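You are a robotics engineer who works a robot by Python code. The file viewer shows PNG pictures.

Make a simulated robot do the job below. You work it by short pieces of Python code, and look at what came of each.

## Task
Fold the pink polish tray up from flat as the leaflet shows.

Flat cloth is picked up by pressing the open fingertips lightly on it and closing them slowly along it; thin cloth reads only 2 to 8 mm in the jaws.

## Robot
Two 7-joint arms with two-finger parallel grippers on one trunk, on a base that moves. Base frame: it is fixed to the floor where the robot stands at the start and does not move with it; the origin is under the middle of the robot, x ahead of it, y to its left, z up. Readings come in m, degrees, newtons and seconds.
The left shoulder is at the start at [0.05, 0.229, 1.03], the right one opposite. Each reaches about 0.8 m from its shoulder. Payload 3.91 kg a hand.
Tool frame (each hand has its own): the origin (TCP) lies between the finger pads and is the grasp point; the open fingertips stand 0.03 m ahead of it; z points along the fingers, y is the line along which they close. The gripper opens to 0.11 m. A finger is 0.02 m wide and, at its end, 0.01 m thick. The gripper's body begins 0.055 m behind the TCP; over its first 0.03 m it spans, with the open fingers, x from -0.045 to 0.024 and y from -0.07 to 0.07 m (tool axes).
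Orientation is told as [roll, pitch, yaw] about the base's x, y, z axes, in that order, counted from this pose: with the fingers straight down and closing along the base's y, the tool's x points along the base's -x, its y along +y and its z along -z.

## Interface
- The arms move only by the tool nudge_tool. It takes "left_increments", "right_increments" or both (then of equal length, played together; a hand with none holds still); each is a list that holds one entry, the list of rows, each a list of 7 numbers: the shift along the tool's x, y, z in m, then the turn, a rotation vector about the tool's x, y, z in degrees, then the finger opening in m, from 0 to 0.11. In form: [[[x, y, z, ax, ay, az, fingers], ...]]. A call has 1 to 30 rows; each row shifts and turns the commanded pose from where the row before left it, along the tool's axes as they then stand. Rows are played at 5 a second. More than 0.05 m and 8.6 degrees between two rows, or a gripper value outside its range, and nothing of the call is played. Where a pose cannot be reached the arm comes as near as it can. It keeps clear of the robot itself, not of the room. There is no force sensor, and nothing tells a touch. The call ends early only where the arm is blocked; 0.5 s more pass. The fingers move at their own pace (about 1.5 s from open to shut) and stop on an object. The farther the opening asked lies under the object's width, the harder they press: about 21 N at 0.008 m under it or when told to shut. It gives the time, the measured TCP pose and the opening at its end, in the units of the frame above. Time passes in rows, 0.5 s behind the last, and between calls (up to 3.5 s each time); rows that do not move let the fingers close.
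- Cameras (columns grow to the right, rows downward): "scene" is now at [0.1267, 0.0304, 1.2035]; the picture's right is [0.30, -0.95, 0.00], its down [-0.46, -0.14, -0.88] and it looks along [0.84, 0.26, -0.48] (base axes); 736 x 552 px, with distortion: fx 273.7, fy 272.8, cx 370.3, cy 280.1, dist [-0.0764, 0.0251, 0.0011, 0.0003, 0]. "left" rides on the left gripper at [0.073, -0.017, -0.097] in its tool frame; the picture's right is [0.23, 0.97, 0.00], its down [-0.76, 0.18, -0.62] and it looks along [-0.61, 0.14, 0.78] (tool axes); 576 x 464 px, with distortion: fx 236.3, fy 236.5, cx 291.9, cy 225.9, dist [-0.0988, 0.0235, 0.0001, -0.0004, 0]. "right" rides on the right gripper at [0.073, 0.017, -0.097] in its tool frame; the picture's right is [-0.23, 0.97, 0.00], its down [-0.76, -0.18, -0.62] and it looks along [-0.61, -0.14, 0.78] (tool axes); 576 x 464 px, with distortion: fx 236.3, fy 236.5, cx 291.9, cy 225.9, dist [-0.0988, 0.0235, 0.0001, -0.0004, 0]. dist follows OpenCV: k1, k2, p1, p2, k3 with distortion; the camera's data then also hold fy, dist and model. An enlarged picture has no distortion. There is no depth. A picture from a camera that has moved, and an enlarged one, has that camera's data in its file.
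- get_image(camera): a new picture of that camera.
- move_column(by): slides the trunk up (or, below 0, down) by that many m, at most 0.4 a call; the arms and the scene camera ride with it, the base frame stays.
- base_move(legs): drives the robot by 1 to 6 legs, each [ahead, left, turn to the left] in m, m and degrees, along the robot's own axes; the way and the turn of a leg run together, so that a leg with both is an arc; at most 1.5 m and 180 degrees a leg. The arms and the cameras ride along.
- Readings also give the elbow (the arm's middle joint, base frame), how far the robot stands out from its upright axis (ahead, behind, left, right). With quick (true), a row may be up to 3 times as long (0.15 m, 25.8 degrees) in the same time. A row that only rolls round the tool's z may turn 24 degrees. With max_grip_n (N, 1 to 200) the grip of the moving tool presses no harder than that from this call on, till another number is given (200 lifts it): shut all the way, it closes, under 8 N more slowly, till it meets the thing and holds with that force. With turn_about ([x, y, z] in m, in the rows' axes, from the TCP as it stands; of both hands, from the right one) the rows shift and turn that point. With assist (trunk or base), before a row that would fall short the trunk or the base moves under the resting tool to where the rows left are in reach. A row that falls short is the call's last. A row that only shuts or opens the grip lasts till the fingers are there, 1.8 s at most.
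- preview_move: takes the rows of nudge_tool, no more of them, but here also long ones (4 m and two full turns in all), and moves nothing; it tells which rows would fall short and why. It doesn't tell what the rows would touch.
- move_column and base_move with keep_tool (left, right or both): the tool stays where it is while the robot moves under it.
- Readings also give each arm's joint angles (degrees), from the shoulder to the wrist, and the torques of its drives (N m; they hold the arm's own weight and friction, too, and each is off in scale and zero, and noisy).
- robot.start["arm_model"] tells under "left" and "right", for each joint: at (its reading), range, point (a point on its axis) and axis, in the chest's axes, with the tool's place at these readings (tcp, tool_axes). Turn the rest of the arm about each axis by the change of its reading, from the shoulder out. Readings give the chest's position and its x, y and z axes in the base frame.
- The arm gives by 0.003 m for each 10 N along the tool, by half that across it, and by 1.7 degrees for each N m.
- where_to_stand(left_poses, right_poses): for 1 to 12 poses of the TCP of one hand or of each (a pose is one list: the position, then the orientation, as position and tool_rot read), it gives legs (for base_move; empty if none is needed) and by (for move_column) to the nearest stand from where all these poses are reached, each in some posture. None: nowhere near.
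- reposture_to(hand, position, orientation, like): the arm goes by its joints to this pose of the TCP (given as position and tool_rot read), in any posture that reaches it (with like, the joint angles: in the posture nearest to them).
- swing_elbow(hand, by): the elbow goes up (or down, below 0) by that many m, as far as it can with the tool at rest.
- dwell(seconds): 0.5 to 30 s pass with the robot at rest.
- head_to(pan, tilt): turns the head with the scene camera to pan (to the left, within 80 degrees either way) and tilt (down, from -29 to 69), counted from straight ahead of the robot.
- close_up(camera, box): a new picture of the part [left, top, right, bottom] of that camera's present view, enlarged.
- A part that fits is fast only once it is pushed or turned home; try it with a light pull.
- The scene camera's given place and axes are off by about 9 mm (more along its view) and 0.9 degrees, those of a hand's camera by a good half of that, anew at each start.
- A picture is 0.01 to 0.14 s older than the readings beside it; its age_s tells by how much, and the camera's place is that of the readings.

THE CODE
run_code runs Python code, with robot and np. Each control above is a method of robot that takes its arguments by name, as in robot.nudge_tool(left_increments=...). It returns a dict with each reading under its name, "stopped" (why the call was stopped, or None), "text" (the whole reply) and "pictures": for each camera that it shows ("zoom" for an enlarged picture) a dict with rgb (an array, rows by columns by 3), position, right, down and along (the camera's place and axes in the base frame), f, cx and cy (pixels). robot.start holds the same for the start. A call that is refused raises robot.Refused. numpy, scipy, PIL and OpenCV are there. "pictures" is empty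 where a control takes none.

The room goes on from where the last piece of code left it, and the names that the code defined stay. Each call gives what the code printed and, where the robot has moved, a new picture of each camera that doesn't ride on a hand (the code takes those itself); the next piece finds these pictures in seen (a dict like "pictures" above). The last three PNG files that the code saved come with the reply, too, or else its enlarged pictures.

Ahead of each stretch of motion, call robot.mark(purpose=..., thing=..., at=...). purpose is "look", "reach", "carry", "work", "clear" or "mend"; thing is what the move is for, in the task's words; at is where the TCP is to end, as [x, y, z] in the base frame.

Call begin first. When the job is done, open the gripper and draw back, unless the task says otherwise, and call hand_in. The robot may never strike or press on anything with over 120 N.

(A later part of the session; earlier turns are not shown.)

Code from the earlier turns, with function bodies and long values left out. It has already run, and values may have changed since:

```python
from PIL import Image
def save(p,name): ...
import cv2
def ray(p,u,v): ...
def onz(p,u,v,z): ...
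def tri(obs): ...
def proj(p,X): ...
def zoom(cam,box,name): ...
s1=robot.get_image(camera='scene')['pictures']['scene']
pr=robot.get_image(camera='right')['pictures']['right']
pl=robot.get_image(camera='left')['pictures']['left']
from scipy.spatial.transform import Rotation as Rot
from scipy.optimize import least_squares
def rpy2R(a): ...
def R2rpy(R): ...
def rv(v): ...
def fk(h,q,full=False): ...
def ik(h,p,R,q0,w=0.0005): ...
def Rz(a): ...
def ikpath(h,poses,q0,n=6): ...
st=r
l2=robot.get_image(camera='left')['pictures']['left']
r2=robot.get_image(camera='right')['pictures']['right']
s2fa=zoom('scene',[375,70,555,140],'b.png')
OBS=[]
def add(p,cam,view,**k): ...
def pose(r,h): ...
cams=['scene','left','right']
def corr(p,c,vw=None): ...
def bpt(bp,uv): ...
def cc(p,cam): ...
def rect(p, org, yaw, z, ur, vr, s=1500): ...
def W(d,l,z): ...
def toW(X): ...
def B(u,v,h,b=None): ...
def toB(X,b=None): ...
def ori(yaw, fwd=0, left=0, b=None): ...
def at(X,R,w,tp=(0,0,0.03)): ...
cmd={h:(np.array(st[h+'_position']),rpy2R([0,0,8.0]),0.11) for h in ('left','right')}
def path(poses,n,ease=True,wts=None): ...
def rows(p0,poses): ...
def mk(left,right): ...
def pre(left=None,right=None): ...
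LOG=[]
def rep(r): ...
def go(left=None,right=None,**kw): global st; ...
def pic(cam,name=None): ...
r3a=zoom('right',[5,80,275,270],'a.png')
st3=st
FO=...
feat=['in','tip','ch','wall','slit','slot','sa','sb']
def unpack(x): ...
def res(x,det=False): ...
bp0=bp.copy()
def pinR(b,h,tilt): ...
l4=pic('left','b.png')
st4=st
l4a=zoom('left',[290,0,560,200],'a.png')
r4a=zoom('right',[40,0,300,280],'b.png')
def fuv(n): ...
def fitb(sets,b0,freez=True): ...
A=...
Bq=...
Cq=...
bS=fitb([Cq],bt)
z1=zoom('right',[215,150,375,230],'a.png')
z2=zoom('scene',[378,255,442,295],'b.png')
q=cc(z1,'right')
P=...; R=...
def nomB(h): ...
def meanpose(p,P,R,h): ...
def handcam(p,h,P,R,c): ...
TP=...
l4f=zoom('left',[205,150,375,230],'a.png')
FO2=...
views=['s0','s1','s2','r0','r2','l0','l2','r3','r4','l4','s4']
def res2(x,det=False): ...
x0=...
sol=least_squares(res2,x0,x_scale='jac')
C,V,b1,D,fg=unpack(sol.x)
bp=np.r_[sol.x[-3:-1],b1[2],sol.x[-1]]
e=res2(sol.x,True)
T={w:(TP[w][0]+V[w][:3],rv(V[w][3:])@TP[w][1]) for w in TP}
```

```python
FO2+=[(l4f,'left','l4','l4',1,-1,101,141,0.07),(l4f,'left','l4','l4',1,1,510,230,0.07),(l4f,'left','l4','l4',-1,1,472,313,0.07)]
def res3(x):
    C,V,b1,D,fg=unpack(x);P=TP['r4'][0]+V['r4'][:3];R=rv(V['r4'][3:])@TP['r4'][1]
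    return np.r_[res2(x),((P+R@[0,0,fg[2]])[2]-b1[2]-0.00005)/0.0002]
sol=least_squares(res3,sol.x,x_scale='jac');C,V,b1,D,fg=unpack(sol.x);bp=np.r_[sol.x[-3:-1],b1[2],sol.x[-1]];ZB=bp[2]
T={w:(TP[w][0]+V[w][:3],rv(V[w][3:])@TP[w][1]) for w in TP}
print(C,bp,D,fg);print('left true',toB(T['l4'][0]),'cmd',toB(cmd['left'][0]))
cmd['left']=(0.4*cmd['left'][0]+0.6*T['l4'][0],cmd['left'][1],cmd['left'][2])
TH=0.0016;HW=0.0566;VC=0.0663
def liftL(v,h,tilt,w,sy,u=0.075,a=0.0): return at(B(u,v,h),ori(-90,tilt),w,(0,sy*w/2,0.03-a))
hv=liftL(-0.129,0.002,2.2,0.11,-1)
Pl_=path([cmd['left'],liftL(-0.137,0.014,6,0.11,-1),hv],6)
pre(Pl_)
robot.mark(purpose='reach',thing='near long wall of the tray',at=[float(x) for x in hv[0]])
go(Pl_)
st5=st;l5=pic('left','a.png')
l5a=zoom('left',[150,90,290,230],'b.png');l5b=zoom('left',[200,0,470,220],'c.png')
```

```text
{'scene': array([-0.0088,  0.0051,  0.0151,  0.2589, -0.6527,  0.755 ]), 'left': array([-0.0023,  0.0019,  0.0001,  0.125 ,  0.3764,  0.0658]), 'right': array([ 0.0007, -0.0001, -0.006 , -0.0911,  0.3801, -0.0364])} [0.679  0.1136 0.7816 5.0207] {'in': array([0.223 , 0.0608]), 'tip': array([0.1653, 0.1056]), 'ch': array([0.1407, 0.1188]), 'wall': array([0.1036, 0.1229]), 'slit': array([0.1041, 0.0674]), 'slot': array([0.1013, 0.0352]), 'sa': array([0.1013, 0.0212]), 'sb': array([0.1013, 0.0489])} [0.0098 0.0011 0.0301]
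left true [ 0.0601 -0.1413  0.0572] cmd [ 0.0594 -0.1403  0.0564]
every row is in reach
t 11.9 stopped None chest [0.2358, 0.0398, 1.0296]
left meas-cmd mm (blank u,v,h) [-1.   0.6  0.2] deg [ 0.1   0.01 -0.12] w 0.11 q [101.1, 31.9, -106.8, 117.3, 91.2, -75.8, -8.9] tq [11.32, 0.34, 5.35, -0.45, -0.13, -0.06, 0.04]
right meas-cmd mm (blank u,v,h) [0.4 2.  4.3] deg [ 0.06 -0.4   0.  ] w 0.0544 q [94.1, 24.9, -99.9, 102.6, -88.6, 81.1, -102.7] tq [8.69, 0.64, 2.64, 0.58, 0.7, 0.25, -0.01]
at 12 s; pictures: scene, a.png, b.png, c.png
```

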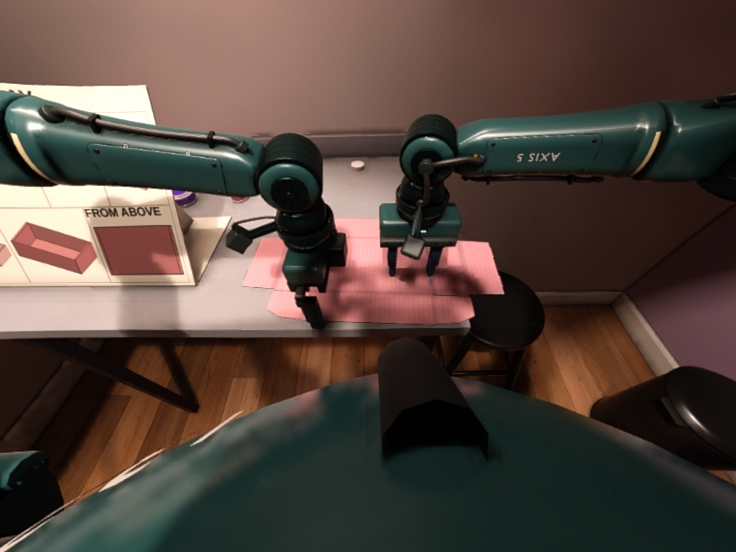

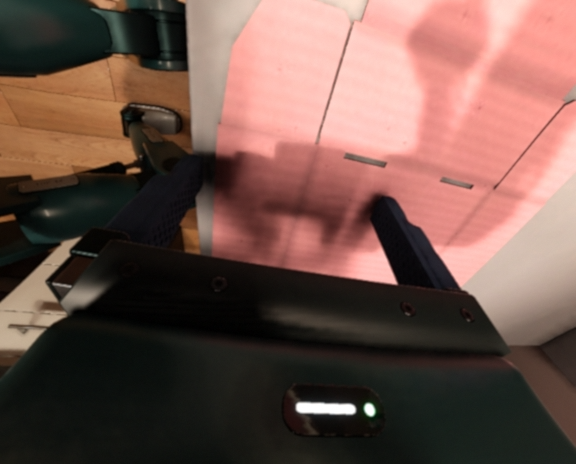

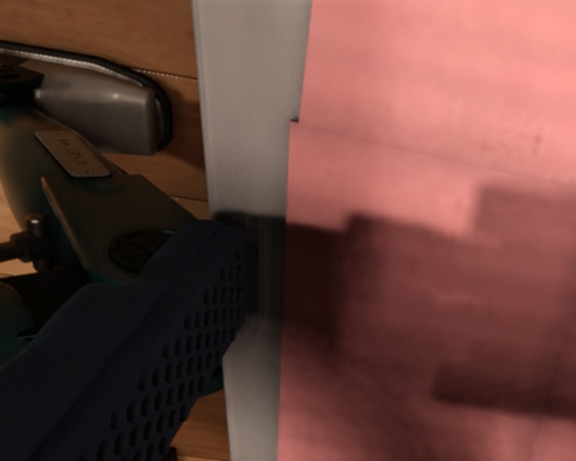

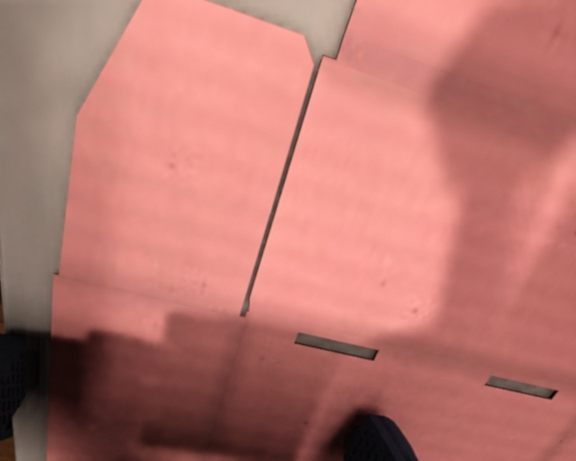

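```python
def loc(h,sets,s_,xy=0.002):
    P0,R0_=meanpose(sets[0][0],*pose(s_,h),h)
    def f(x):
        P=P0+x[:3];R=rv(x[3:])@R0_;r=list(x/np.array([xy,xy,.001,.1,.1,.1*xy/.001]))
        for p,k in sets:
            q=handcam(p,h,P,R,C[h])
            for n,uv in k.items(): r+=list((proj(q,bpt(bp,fuv(n)))[0]-uv)/1.2)
        return np.array(r)
    s=least_squares(f,np.zeros(6),x_scale=[.001]*3+[.2]*3);P=P0+s.x[:3];R=rv(s.x[3:])@R0_
    print('loc shift',s.x,'rms',np.sqrt((s.fun[6:]**2).mean()).round(2),'true-cmd (u,v,h) mm',((toB(P)-toB(cmd[h][0]))*1000).round(2),'rot',np.degrees(Rot.from_matrix(R@cmd[h][1].T).as_rotvec()).round(2))
    return P,R
P,R=loc('left',[(l5b,dict(chNL=(77,116),wallNL=(53,273),slitNL=(243,316),sbNL=(296,338),saNL=(377,355),saFL=(488,381),sbFL=(554,395))),(l5a,dict(wallNL=(289,122)))],st5)
for sy in (-1,1): print([toB(P+R@[sx*.01,sy*.055,.03]) for sx in (1,-1)])
```

```text
loc shift [-0.0001  0.0014  0.001   0.0055  0.0239  0.1511] rms 0.84 true-cmd (u,v,h) mm [-0.49  0.12  1.36] rot [ 0.11 -0.01  0.01]
[array([ 0.0846, -0.1289,  0.0034]), array([ 0.0646, -0.1289,  0.0033])]
[array([ 0.0846, -0.0189,  0.0076]), array([ 0.0646, -0.0189,  0.0076])]
at 12 s; pictures: none, as the robot has not moved
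```

```python
cmd['left']=(cmd['left'][0]+np.array([0,0,0.0011]),cmd['left'][1],cmd['left'][2])
def arcL(th,dl,a,tilt,w,sy,u=0.075,h0=-0.0016):
    t=np.radians(th);r=HW-dl
    return liftL(sy*(VC+r*np.cos(t)),h0+r*np.sin(t),sy*-tilt,w,sy,u,a)
Pl_=[liftL(-0.1285,0.0,2.2,0.11,-1),liftL(-0.127,-0.0022,2.2,0.11,-1),liftL(-0.124,-0.0022,2.2,0.11,-1),liftL(-0.1215,-0.0022,2.2,0.11,-1),liftL(-0.1203,-0.002,2.2,0.11,-1)]
for th in (1.5,4,8,13,19,25,31,37,43,49,55,61,66,70):
    Pl_.append(arcL(th,np.interp(th,[0,15,45,70],[.0028,.0036,.003,.001]),np.interp(th,[0,40,70],[0,0,.012]),np.interp(th,[0,8,45,70],[2.2,2.2,12,10]),0.11,-1))
pre(Pl_)
robot.mark(purpose='work',thing='near long wall of the tray',at=[float(x) for x in Pl_[-1][0]])
go(Pl_)
l6=pic('left','a.png');r6=pic('right','b.png');s6=zoom('scene',[230,190,520,350],'c.png');st6=st
```

```text
every row is in reach
t 16.2 stopped None chest [0.2351, 0.04, 1.0333]
left meas-cmd mm (blank u,v,h) [-0.4  0.8  0. ] deg [-0.07 -0.31  0.08] w 0.11 q [105.2, 32.0, -104.5, 114.2, 89.2, -76.8, -11.2] tq [12.0, -0.11, 5.83, -1.76, -0.08, -0.2, -0.07]
right meas-cmd mm (blank u,v,h) [0.2 1.  5.3] deg [ 0.15 -0.38 -0.2 ] w 0.0544 q [93.8, 24.9, -100.1, 102.5, -88.8, 80.9, -102.5] tq [8.95, -0.04, 2.97, 0.37, 0.67, 0.1, -0.07]
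at 16 s; pictures: scene, a.png, b.png, c.png
```

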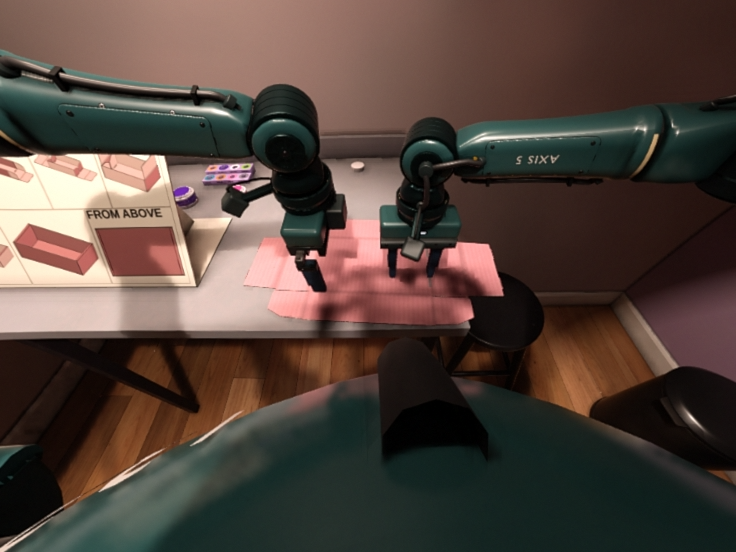

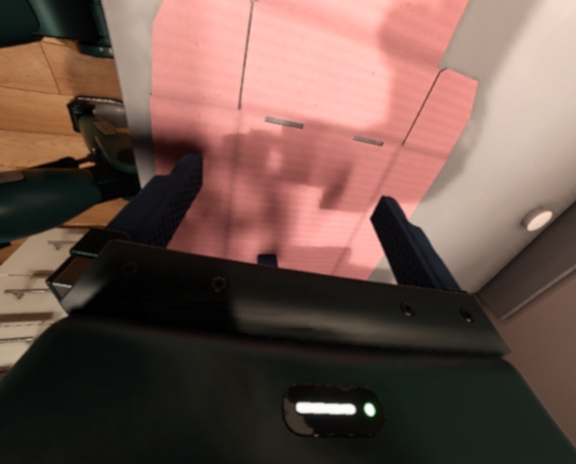

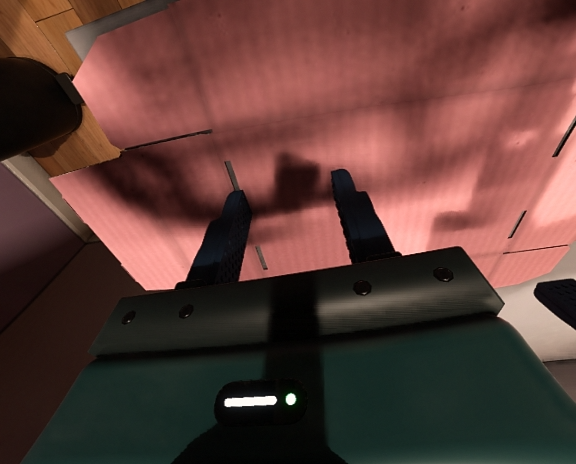

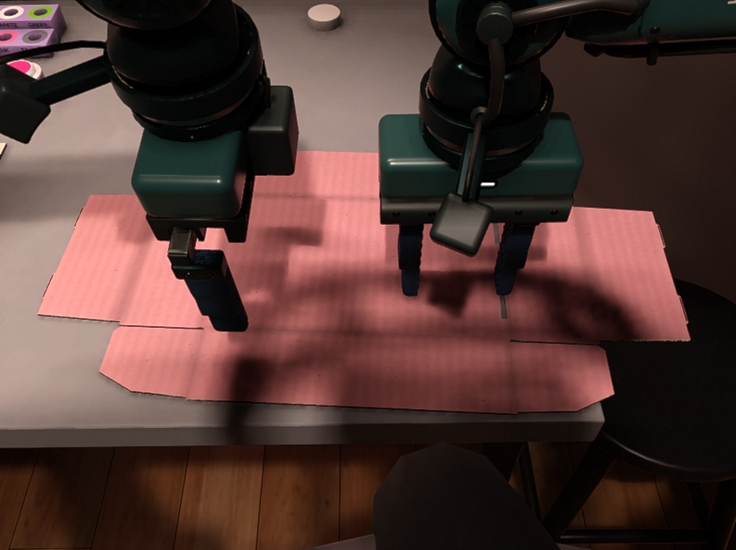

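```python
s6a=zoom('scene',[235,260,345,335],'a.png')
s6b=zoom('scene',[400,260,510,335],'b.png')
l6a=zoom('left',[130,0,490,200],'c.png')
```

```text
at 16 s; pictures: a.png, b.png, c.png
```

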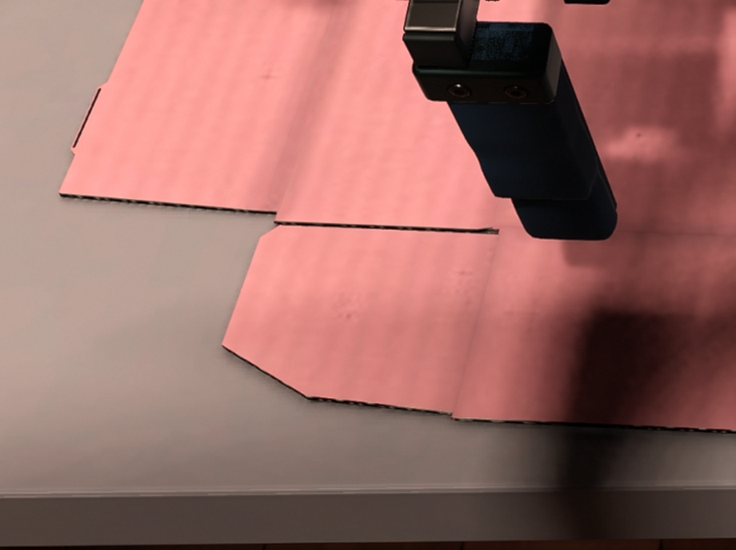

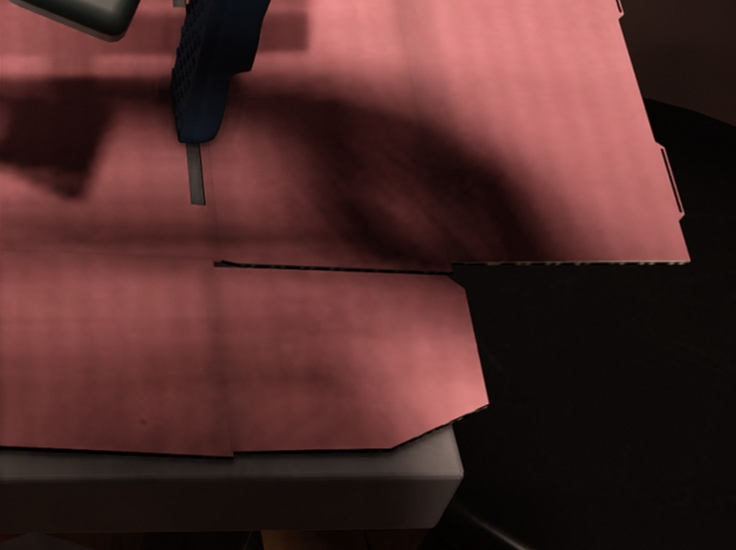

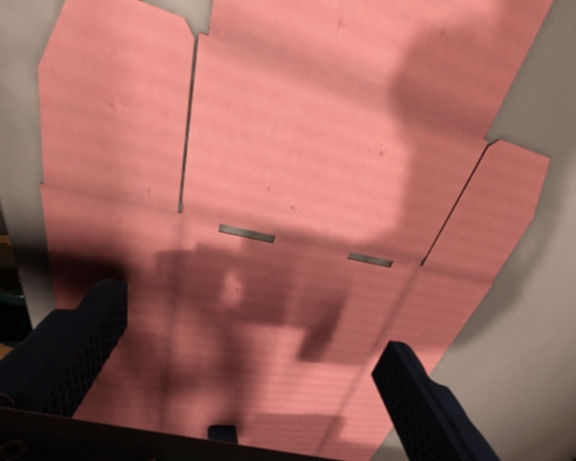

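```python
bp5=bp.copy()
S=[(s6a,'scene',dict(inNL=(60,193),slitNL=(498,232))),(s6b,'scene',dict(inNR=(689,262),slitNR=(215,263),sbNR=(198,204)))]
b6=fitb(S,bp,False);print(toB(b6[:3]),b6[3]-bp[3], 'push at u=.075',toB(B(.075,-.123,0,b6))[1]+.123)
for p,k in ((s6a,dict(tipNL=(222,345),chNL=(308,397),wallNL=(452,417))),(s6b,dict(tipNR=(488,404),chNR=(391,448),wallNR=(233,456)))):
    for n,uv in k.items():
        X=toB(onz(cc(p,'scene'),*uv,ZB),b6);print(n,X[:2]-fuv(n))
bp=b6
P,R=loc('left',[(l6a,dict(slitNL=(180,212),sbNL=(219,228),saNL=(274,239),saFL=(349,257),sbFL=(392,264),slitFL=(422,265),tipFL=(550,158),chFL=(533,216)))],st6)
q=handcam(l6a,'left',P,R,C['left'])
for n,uv in dict(chNL=(38,66),wallNL=(40,183)).items(): print(n,toB(onz(q,*uv,ZB))[:2]-fuv(n))
```

```text
blank W [0.1342 0.1475 0.7816] yaw -3.66 rms 0.74
[-0.0009  0.0006  0.    ] -0.6844893168627886 push at u=.075 0.00152965724298533
tipNL [0.0001 0.0003]
chNL [-0.0007 -0.    ]
wallNL [0.0003 0.0003]
tipNR [-0.0001  0.0004]
chNR [-0.0001  0.0005]
wallNR [-0.0003  0.0006]
loc shift [-0.0011  0.0003 -0.0004  0.0075  0.0015 -0.005 ] rms 0.52 true-cmd (u,v,h) mm [-0.26 -0.38  0.02] rot [-0.14 -0.27 -0.01]
chNL [ 0.0001 -0.0002]
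wallNL [ 0.0003 -0.0002]
at 16 s; pictures: none, as the robot has not moved
```

```python
def Bv(u,v,h,b=None):
    b=bp if b is None else b
    return Rz(b[3])@np.array([v,u,h],float)
def earR(sy,th,psi,w,back=0.0,b=None,rad=0.032,ut=-0.146,flip=False):
    # right hand holds the right ear of wall sy (-1 near,+1 far) folded by th; psi: hand yawed in the ear's plane
    b=bp if b is None else b
    t=np.radians(th);er=Bv(0,sy*np.cos(t),np.sin(t),b);eu=Bv(1,0,0,b);s=np.radians(psi)
    z=eu*np.cos(s)-er*np.sin(s);x=er*np.cos(s)+eu*np.sin(s)
    if flip:x=-x
    R=np.stack([x,np.cross(z,x),z],1)
    return at(B(ut,sy*VC,-TH/2,b)+er*rad-z*back,R,w)
def sim(h,poses,q=None,n=3,show=1):
    q=st[h+'_joint angles'] if q is None else q
    o=ikpath(h,[(Rz(8).T@(p[0]-np.array(st['chest position'])),Rz(8).T@p[1]) for p in poses],q,n)
    for x in o[::show]: print(*x)
    return o[-1][0]
bt=np.r_[W(0.122,0.118,ZB),bp[3]]
q=sim('right',[at(B(-0.17,-0.08,0.06,bt),ori(0,0,45,bt),0.04)]+[earR(-1,t,20,0,0,bt) for t in (0,45,90,130,90)],n=6)
print('far, camera outward');sim('right',[earR(1,t,10,0,0,bt) for t in (0,45,90,130,90)],q,n=6)
print('far, camera inward');sim('right',[earR(-1,45,20,0,0.03,bt)]+[earR(1,t,10,0,0,bt,flip=True) for t in (0,45,90,130,90)],q,n=6)
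```

```text
[  83.   82.  -90.  127.  -59.   54. -145.] 0.0 0.0 [ 0.11  -0.534 -0.007]
[ -25.   18.   16.  119.  -70.   71. -172.] 0.0 0.0 [-0.056 -0.331 -0.274]
[ -20.   36.   12.  126.  -75.   66. -112.] 0.0 0.0 [-0.015 -0.413 -0.242]
[ -0.  47.  -3. 115. -67.  73. -67.] 0.0 0.0 [ 0.07  -0.457 -0.21 ]
[ 16.  46. -17.  98. -58.  85. -37.] 0.0 0.0 [ 0.13  -0.448 -0.206]
[ -0.  47.  -2. 115. -68.  74. -66.] 0.0 0.0 [ 0.07  -0.455 -0.213]
far, camera outward
[ 44.  27. -27.  42. -54. 100.  -9.] 0.0 0.0 [ 0.259 -0.359 -0.189]
[ 38.  31. -21.  61. -60.  93. -42.] 0.0 0.0 [ 0.23  -0.382 -0.201]
[ 26.  33. -12.  80. -66.  85. -77.] 0.0 0.0 [ 0.184 -0.395 -0.226]
[  15.   30.   -3.   90.  -70.   80. -115.] 0.0 0.0 [ 0.14  -0.384 -0.253]
[ 26.  33. -11.  80. -66.  85. -77.] 0.0 0.0 [ 0.184 -0.395 -0.226]
far, camera inward
[ -22.   34.   19.  125.  -71.   72. -114.] 0.0 0.0 [-0.027 -0.409 -0.241]
[  36.   11.   14.   55.  -90.  112. -172.] 0.017 5.9 [ 0.246 -0.294 -0.232]
[  27.   16.    8.   90.  -90.  101. -172.] 0.0629 29.0 [ 0.205 -0.318 -0.254]
[  91.   53. -127.   80. -164.  -62. -125.] 0.0 0.0 [ 0.249 -0.467 -0.01 ]
[  84.   61. -120.   90. -164.  -53. -169.] 0.0 0.0 [ 0.215 -0.491 -0.027]
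[  93.   52. -130.   80. -161.  -62. -127.] 0.0 0.0 [ 0.253 -0.464 -0.004]
at 16 s; pictures: none, as the robot has not moved
```

```python
def crop(p,box,s):
    a=p['rgb'][box[1]:box[3],box[0]:box[2]];a=np.clip(255*(a/255.)**0.6,0,255).astype(np.uint8);return cv2.resize(a,None,fx=s,fy=s,interpolation=cv2.INTER_CUBIC)
Image.fromarray(crop(s1,(536,280,736,500),4)).save('a.png')
Image.fromarray(crop(pr,(0,0,200,200),4)).save('b.png')
Image.fromarray(crop(l4,(0,150,200,400),3)).save('c.png')
```

```text
at 16 s; pictures: a.png, b.png, c.png
```

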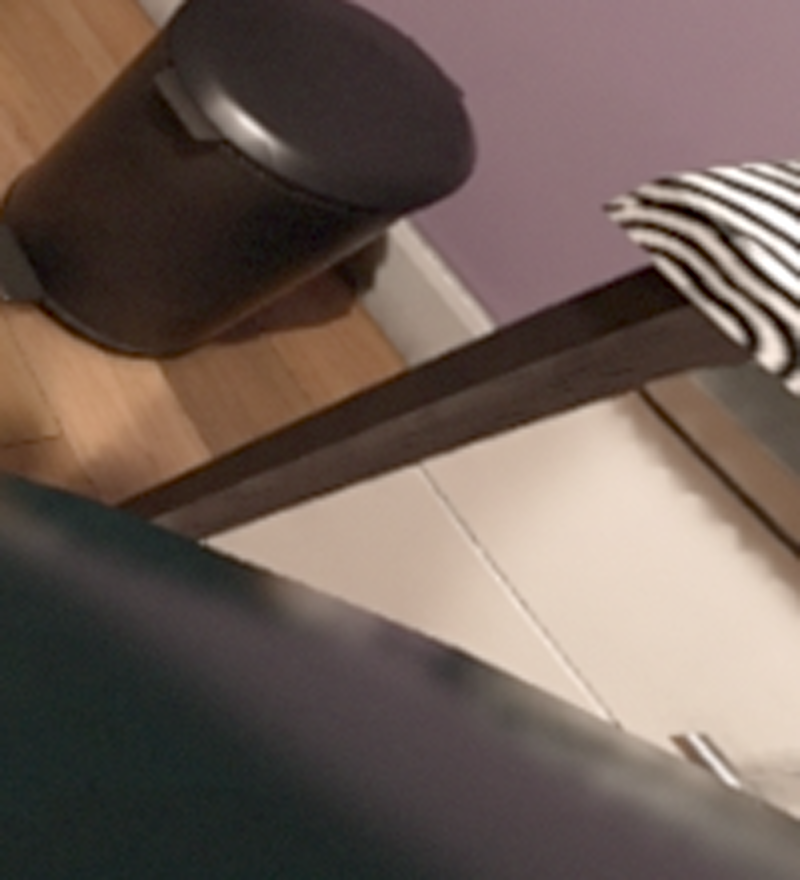

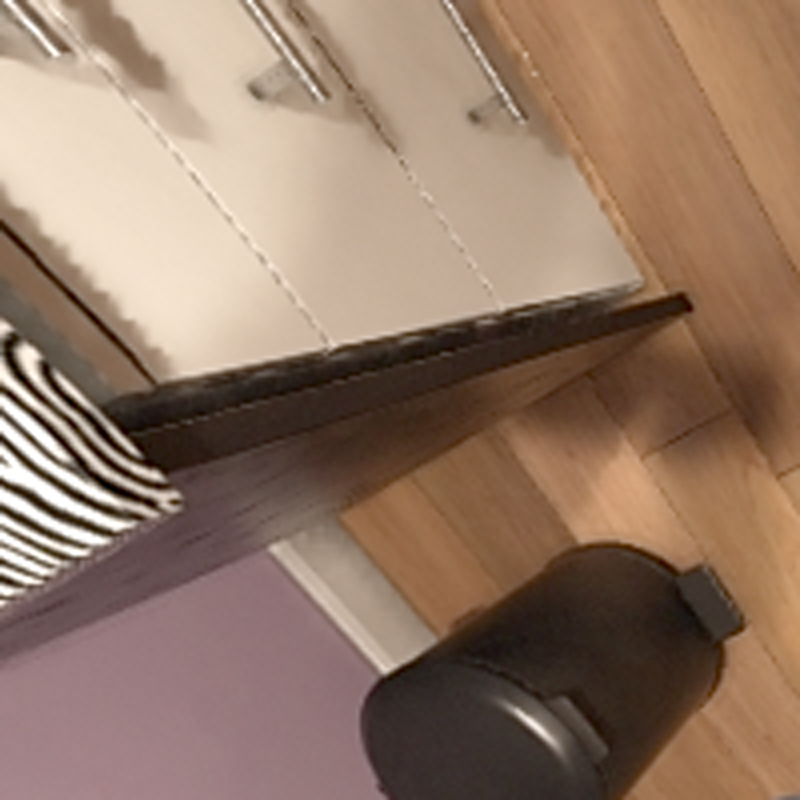

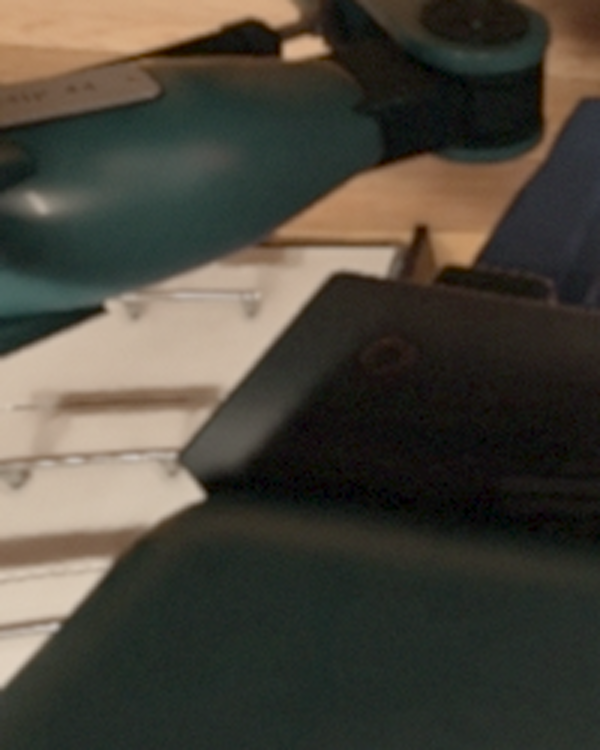

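```python
X,e=tri([(cc(s1,'scene'),536+605/4,280+210/4),(handcam(pr,'right',*T['r0'],C['right']),182/4,500/4)])
print(X,e,'robot frame',Rz(8).T@(X-np.r_[0.2348,0.039,0]))
X=onz(handcam(pr,'right',*T['r0'],C['right']),690/4,305/4,0);print(Rz(8).T@(X-np.r_[0.2348,0.039,0]))
X=onz(handcam(pr,'right',*T['r0'],C['right']),490/4,0,0);print(Rz(8).T@(X-np.r_[0.2348,0.039,0]))
# slide + way to ear (preview only, long rows allowed)
def prelong(h,poses):
    print(robot.preview_move(**{h+'_increments':[rows(cmd[h],poses)]})['text'])
for psi in (10,20,30):
    pp=[at(B(-0.10,-0.03,0.04,bt),ori(0,0,10,bt),0.04),at(B(-0.19,-0.09,0.04,bt),ori(0,5,55,bt),0.03),earR(-1,0,psi,0.02,0.035,bt),earR(-1,0,psi,0.02,0,bt)]+[earR(-1,t,psi,0,0,bt) for t in (20,40,60,80,100,130,90)]+[earR(-1,90,psi,0.02,0.04,bt)]+[earR(1,0,10,0.02,0.04,bt)]+[earR(1,t,10,0,0,bt) for t in (0,30,60,90,130)]
    print(psi);prelong('right',pp)
```

```text
[ 0.328  -0.5499  0.7239] [0.0012, 0.0012] robot frame [ 0.0103 -0.5961  0.7239]
[-0.0147 -0.634  -0.    ]
[-0.3027 -0.6537  0.    ]
10
every row is in reach
20
every row is in reach
30
every row is in reach
at 16 s; pictures: scene
```

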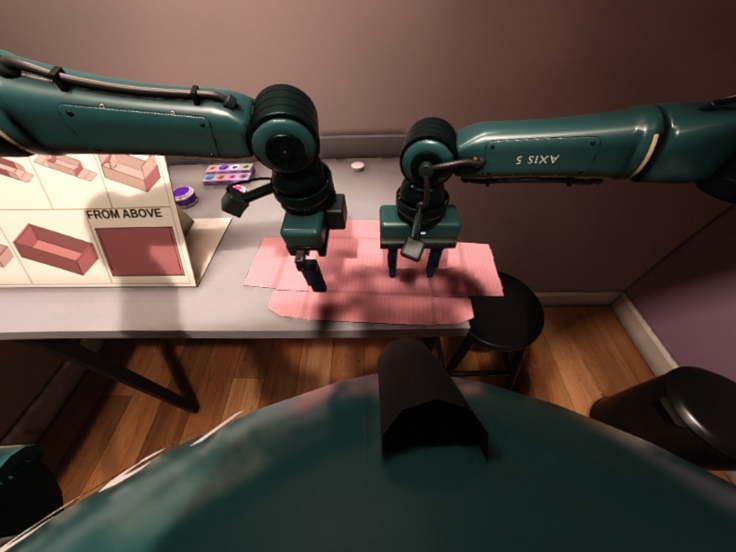

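```python
dW=bt[:3]-bp[:3]
c0=cmd['right']
Pr_=[(c0[0]+dW*s,c0[1],c0[2]) for s in (0.1,0.35,0.65,0.9,1.0)]
up=(Pr_[-1][0]+np.array([0,0,0.012]),c0[1],c0[2])
pg=earR(-1,0,20,0.026,0.036,bt);pg=(pg[0]+np.array([0,0,0.001]),pg[1],pg[2])
Pr_+=[up]+path([up,at(B(-0.11,-0.05,0.035,bt),ori(0,2,20,bt),0.04),at(B(-0.175,-0.10,0.04,bt),ori(0,8,62,bt),0.03),(pg[0]+np.array([0,0,0.014]),pg[1],pg[2]),pg],17,wts=[2.2,4,3.6,1])
def pinL(b,h,u=0.058,v=0,w=0.06): return at(B(u,v,h,b),ori(0,0,0,b),w)
Pl_=[cmd['left']]*5+path([cmd['left'],pinL(bt,0.02,0.062,-0.003),pinL(bt,0.002),pinL(bt,-0.004)],18,wts=[8,1.2,1])
pre(Pl_,Pr_)
robot.mark(purpose='mend',thing='pink polish tray: slide its ears past the table edge and take the near ear',at=[float(x) for x in pg[0]])
go(Pl_,Pr_)
st7=st;r7=pic('right','a.png');l7=pic('left','b.png');s7=zoom('scene',[250,190,560,350],'c.png')
```

```text
every row is in reach
t 24.6 stopped None chest [0.2347, 0.0389, 1.0292]
left meas-cmd mm (blank u,v,h) [-2.3  1.   4. ] deg [ 0.03 -0.4   0.06] w 0.06 q [99.2, 19.4, -106.3, 96.1, 97.1, -75.9, 71.0] tq [9.82, -0.29, 3.56, -0.6, 0.22, 0.12, -0.03]
right meas-cmd mm (blank u,v,h) [-0.6  0.5 -1.2] deg [-0.17  0.15 -0.14] w 0.0267 q [-26.9, 17.6, 23.1, 118.5, -66.6, 77.0, -172.0] tq [1.28, 3.7, 2.62, 5.01, 0.95, -0.04, -0.02]
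at 25 s; pictures: scene, a.png, b.png, c.png
```

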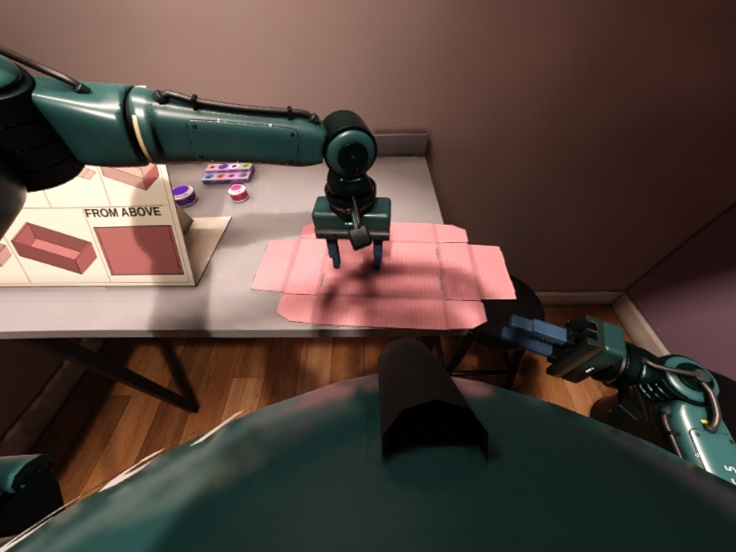

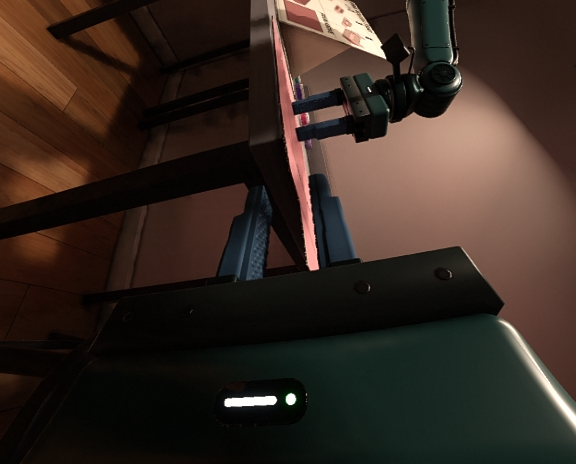

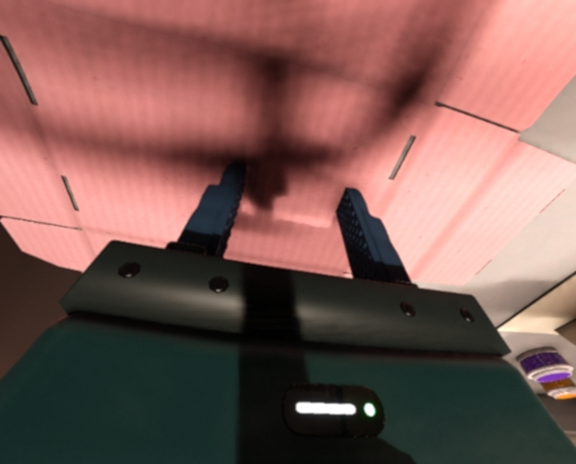

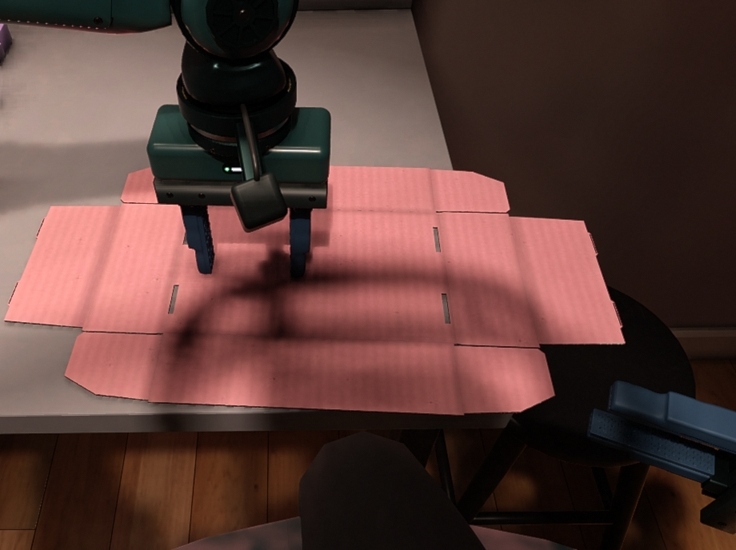

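```python
s7a=zoom('scene',[420,270,540,360],'a.png')
r7a=zoom('right',[230,120,350,240],'b.png')
b7=fitb([(s7,'scene',dict(inNL=(5,320),inFL=(50,206),inNR=(625,343),inFR=(583,221),tipNL=(65,375),chNL=(97,395),wallNL=(149,401),slitNL=(163,333),wallNR=(464,413),slitNR=(454,345),tipNR=(554,396),chNR=(520,411),tipFR=(504,182),slitFR=(435,211),slotNR=(446,308),slotFR=(437,239),slotNL=(174,299)))],bt)
```

```text
blank W [0.1253 0.1299 0.7814] yaw -3.37 rms 0.66
at 25 s; pictures: a.png, b.png
```

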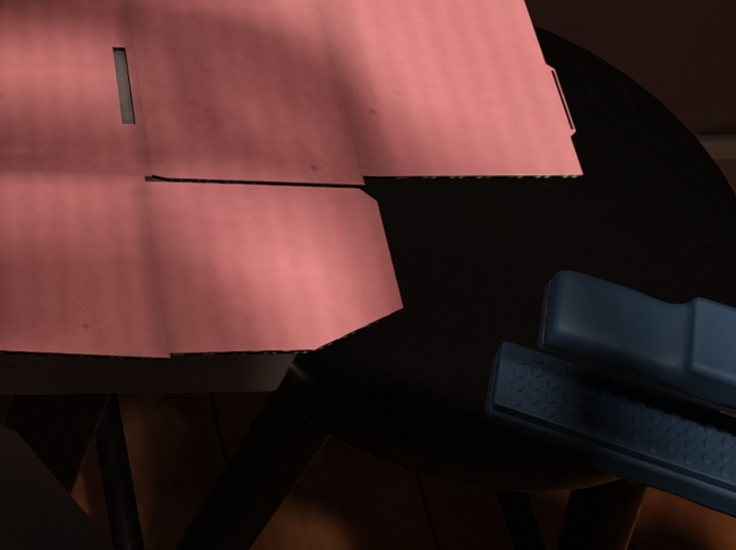

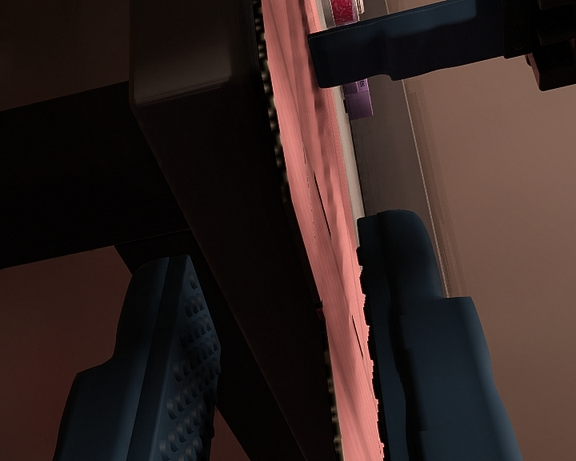

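```python
bp=b7.copy();bp[2]=ZB
P,R=meanpose(r7a,*pose(st7,'right'),'right');print('meas-cmd',(toB(P)-toB(cmd['right'][0]))*1000)
q=handcam(r7a,'right',P,R,C['right'])
def overlay(q,lines,name,gam=0.6,s=1.5,pts=()):
    im=np.clip(255*(q['rgb']/255.)**gam,0,255).astype(np.uint8);im=cv2.resize(im,None,fx=s,fy=s,interpolation=cv2.INTER_CUBIC)
    for L in lines:
        L=np.array(L);L=np.concatenate([np.linspace(L[i],L[i+1],8) for i in range(len(L)-1)])
        if ((L-q['position'])@q['along']).min()<0.01: continue
        m=((proj(q,L)+0.5)*s-0.5)*16;cv2.polylines(im,[m.round().astype(np.int32)],False,(0,255,0),1,cv2.LINE_AA,4)
    for X in pts:
        m=((proj(q,X)[0]+.5)*s-.5).round().astype(int);cv2.circle(im,tuple(int(a) for a in m),3,(255,255,0),1)
    Image.fromarray(im).save(name)
L=[[B(.1036,-.1229,0),B(-.1036,-.1229,0),B(-.1407,-.1188,0),B(-.1653,-.1056,0),B(-.1653,-.071,0)],[B(-.1635,-.064,0),B(-.223,-.0608,0)]]
overlay(q,L,'a.png',pts=[P+R@[.0098,sy*.0143,.03] for sy in (1,-1)])
overlay(cc(s7a,'scene'),L,'b.png',pts=[P+R@[sx*.0098,sy*.0143,.03] for sy in (1,-1) for sx in (1,-1)])
```

```text
meas-cmd [-1.1956  0.3671 -0.4756]
at 25 s; pictures: a.png, b.png
```

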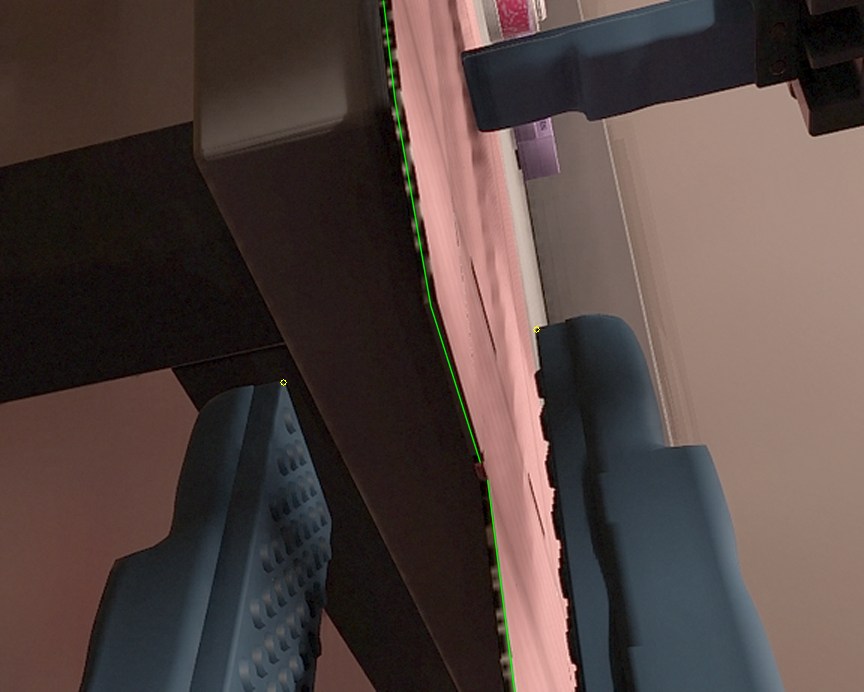

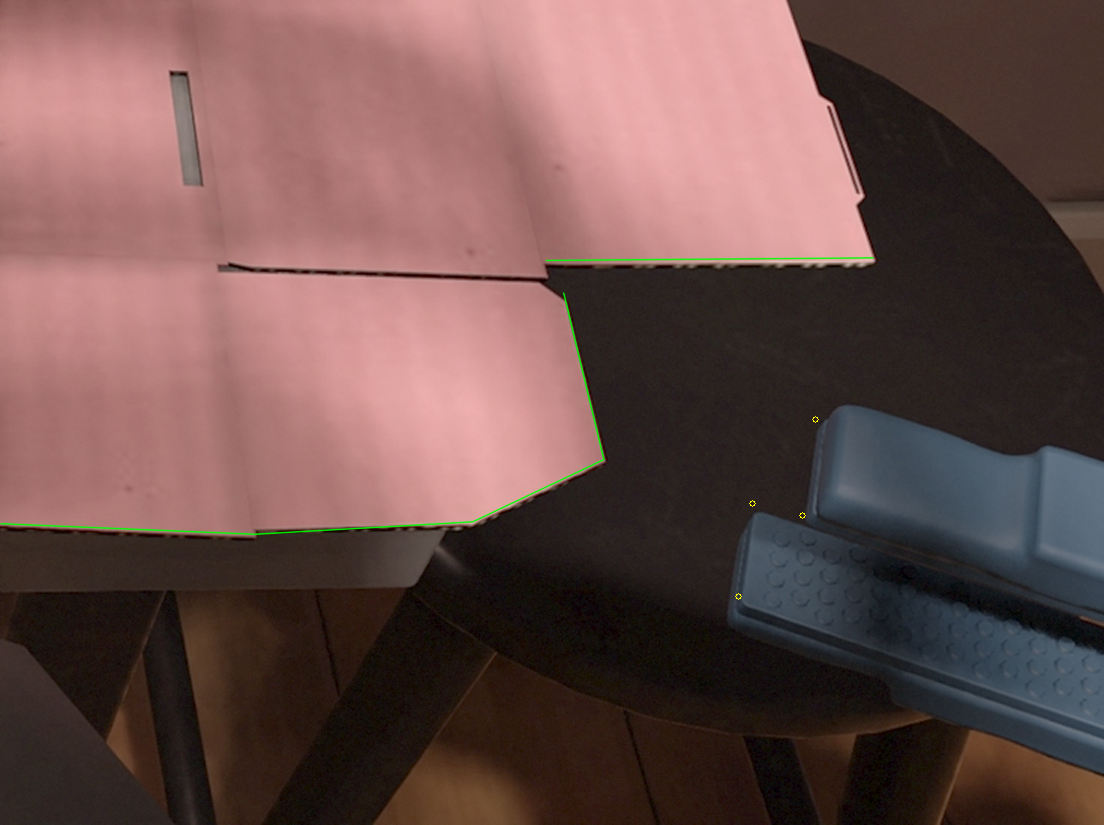

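```python
cmd['right']=(cmd['right'][0]+Bv(-0.0017,-0.0003,-0.0008),cmd['right'][1],cmd['right'][2])
g=earR(-1,0,20,0.012)
Pr_=path([cmd['right'],earR(-1,0,20,0.02,0.02),g],5)+[earR(-1,0,20,0.0)]
pre(right=Pr_+[earR(-1,t,20,0) for t in np.linspace(8,124,16)])
robot.mark(purpose='reach',thing='right ear of the near long wall',at=[float(x) for x in g[0]])
go(right=Pr_);tq0=st['right_joint torques']
z=zoom('right',[230,120,350,240],'a.png');z=zoom('scene',[420,270,540,360],'b.png')
```

```text
every row is in reach
t 26.5 stopped None chest [0.2347, 0.0389, 1.0293]
left meas-cmd mm (blank u,v,h) [-2.4  1.   4. ] deg [ 0.03 -0.4   0.06] w 0.06 q [99.2, 19.4, -106.3, 96.1, 97.1, -75.9, 71.0] tq [9.68, -0.18, 3.57, -0.56, 0.25, 0.03, -0.01]
right meas-cmd mm (blank u,v,h) [-0.  -0.2  0.2] deg [-0.03 -0.1   0.17] w 0.001 q [-23.2, 15.3, 15.2, 119.9, -73.1, 72.1, -169.9] tq [1.76, 2.7, 2.28, 4.04, 0.54, 0.01, -0.04]
at 27 s; pictures: scene, a.png, b.png
```

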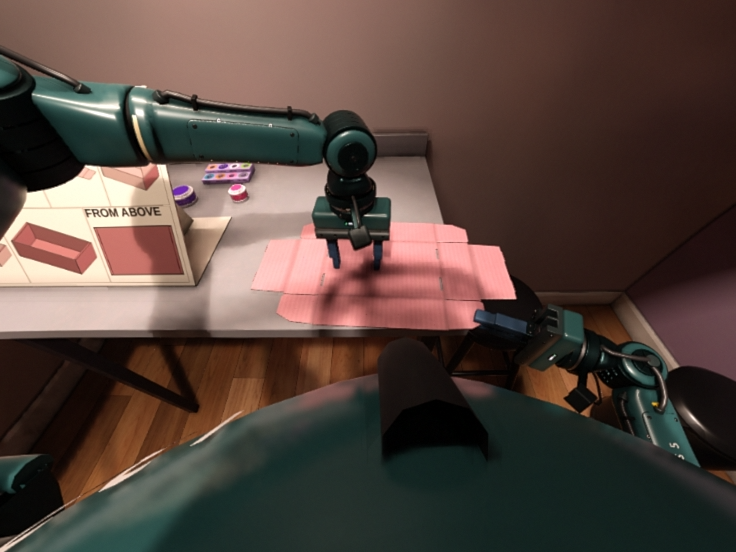

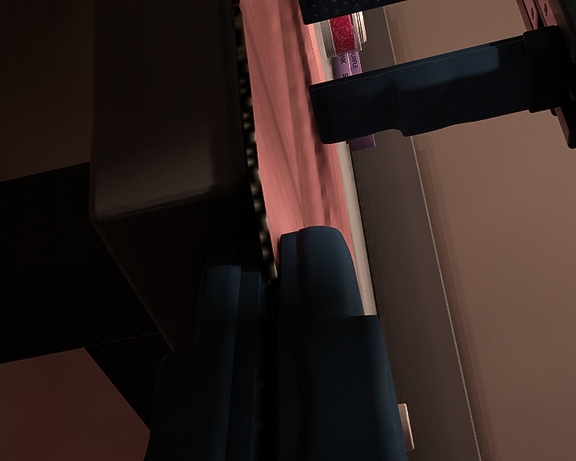

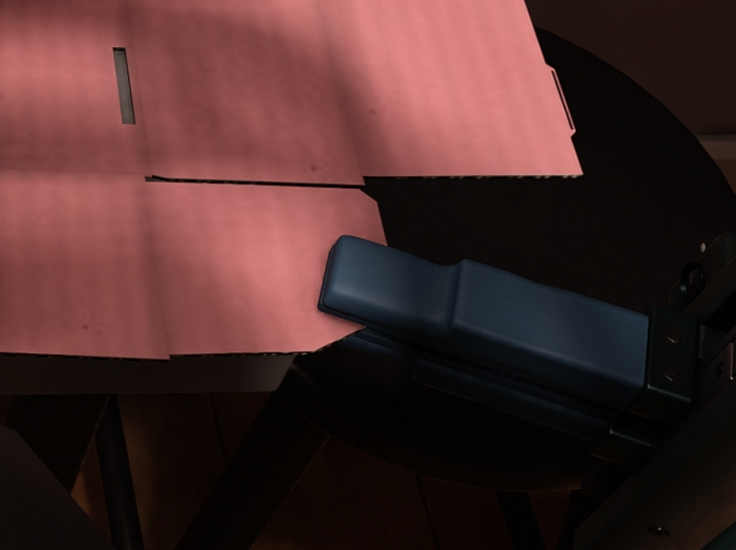

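```python
ths=[3,9,17,25,33,41,49,57,65,73,81,89,97,105,112,118,122]
Pr_=[earR(-1,t,20,0) for t in ths]
robot.mark(purpose='work',thing='near long wall of the tray',at=[float(x) for x in Pr_[-1][0]])
go(right=Pr_)
st8=st;r8=pic('right','a.png');l8=pic('left','b.png');s8=zoom('scene',[250,190,560,350],'c.png')
```

```text
t 30.2 stopped None chest [0.2347, 0.0387, 1.0296]
left meas-cmd mm (blank u,v,h) [-2.4  0.9  4. ] deg [ 0.12 -0.29 -0.14] w 0.0601 q [99.1, 19.4, -106.4, 96.2, 97.1, -75.8, 71.0] tq [9.94, 0.22, 3.92, -0.62, 0.21, 0.16, 0.0]
right meas-cmd mm (blank u,v,h) [-0.4 -0.1 -0.3] deg [ 0.16 -0.21  0.18] w 0.001 q [14.6, 42.6, -12.7, 101.9, -63.1, 84.6, -39.9] tq [9.82, 4.89, 4.19, 3.22, 1.07, -0.32, 0.06]
at 30 s; pictures: scene, a.png, b.png, c.png
```

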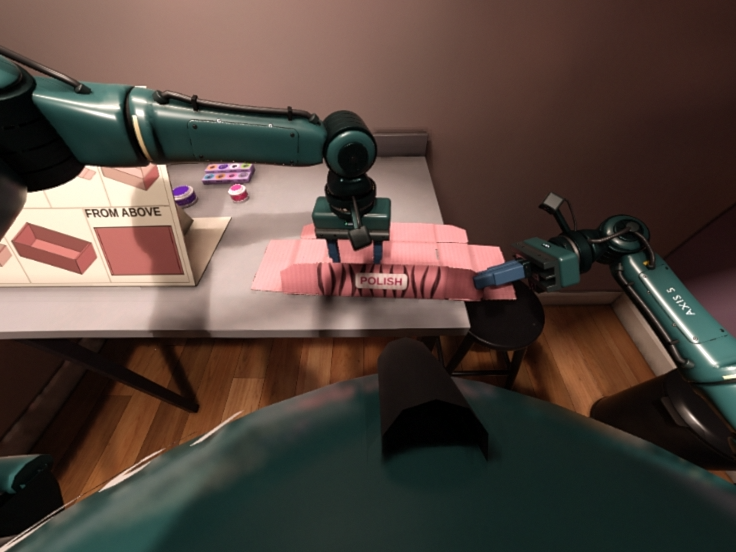

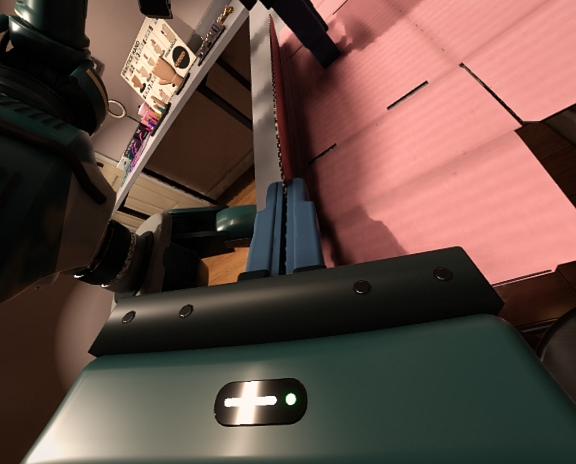

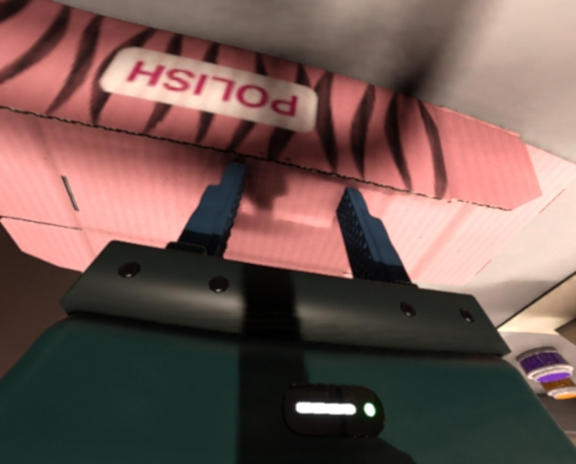

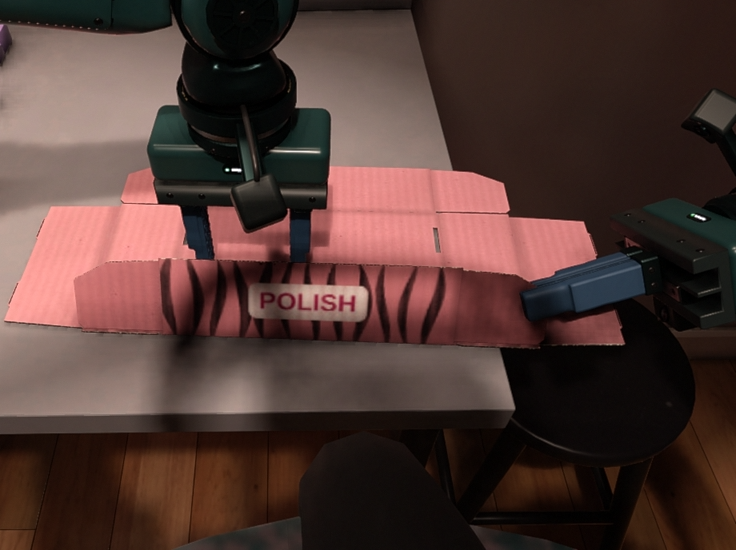

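```python
from scipy.optimize import minimize_scalar
UE=0.1036
def wallpt(sy,th,u,r,b=None):
    t=np.radians(th);return B(u,sy*(VC+r*np.cos(t)),-TH/2+r*np.sin(t),b)
def ang(q,f,uv,lo=-20,hi=200):
    g=np.arange(lo,hi,0.25);m=proj(q,np.array([f(a) for a in g]));d=np.linalg.norm(m-np.array(uv),axis=1);i=d.argmin();return float(g[i]),round(float(d[i]),1)
def hc(p,h,s_=None): return handcam(p,h,*meanpose(p,*pose(st if s_ is None else s_,h),h),C[h])
q=cc(s8,'scene');print(ang(q,lambda a:wallpt(-1,a,UE,HW),(161,259)),ang(q,lambda a:wallpt(-1,a,-UE,HW),(463,268)))
q=hc(l8,'left');print(ang(q,lambda a:wallpt(-1,a,UE,HW),(447,199)))
Pr_=[earR(-1,t,20,0) for t in (117,109,101,94,90)]+[earR(-1,90,20,0.024)]
go(right=Pr_)
st9=st;r9=pic('right','a.png');l9=pic('left','b.png');s9=zoom('scene',[250,190,560,350],'c.png')
```

```text
(121.75, 1.9) (119.0, 0.2)
(121.25, 5.5)
t 31.9 stopped None chest [0.2344, 0.0391, 1.0322]
left meas-cmd mm (blank u,v,h) [-2.4  0.9  4. ] deg [ 0.03 -0.4   0.06] w 0.0601 q [99.1, 19.4, -106.4, 96.1, 97.0, -75.8, 71.0] tq [10.07, -0.04, 3.64, -0.49, 0.15, 0.06, 0.0]
right meas-cmd mm (blank u,v,h) [ 0.2 -0.3 -0. ] deg [-0.    0.    0.07] w 0.024 q [1.9, 42.3, -1.9, 115.8, -71.6, 76.5, -63.2] tq [7.77, 5.69, 4.43, 3.16, 0.98, -0.35, 0.03]
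at 32 s; pictures: scene, a.png, b.png, c.png
```

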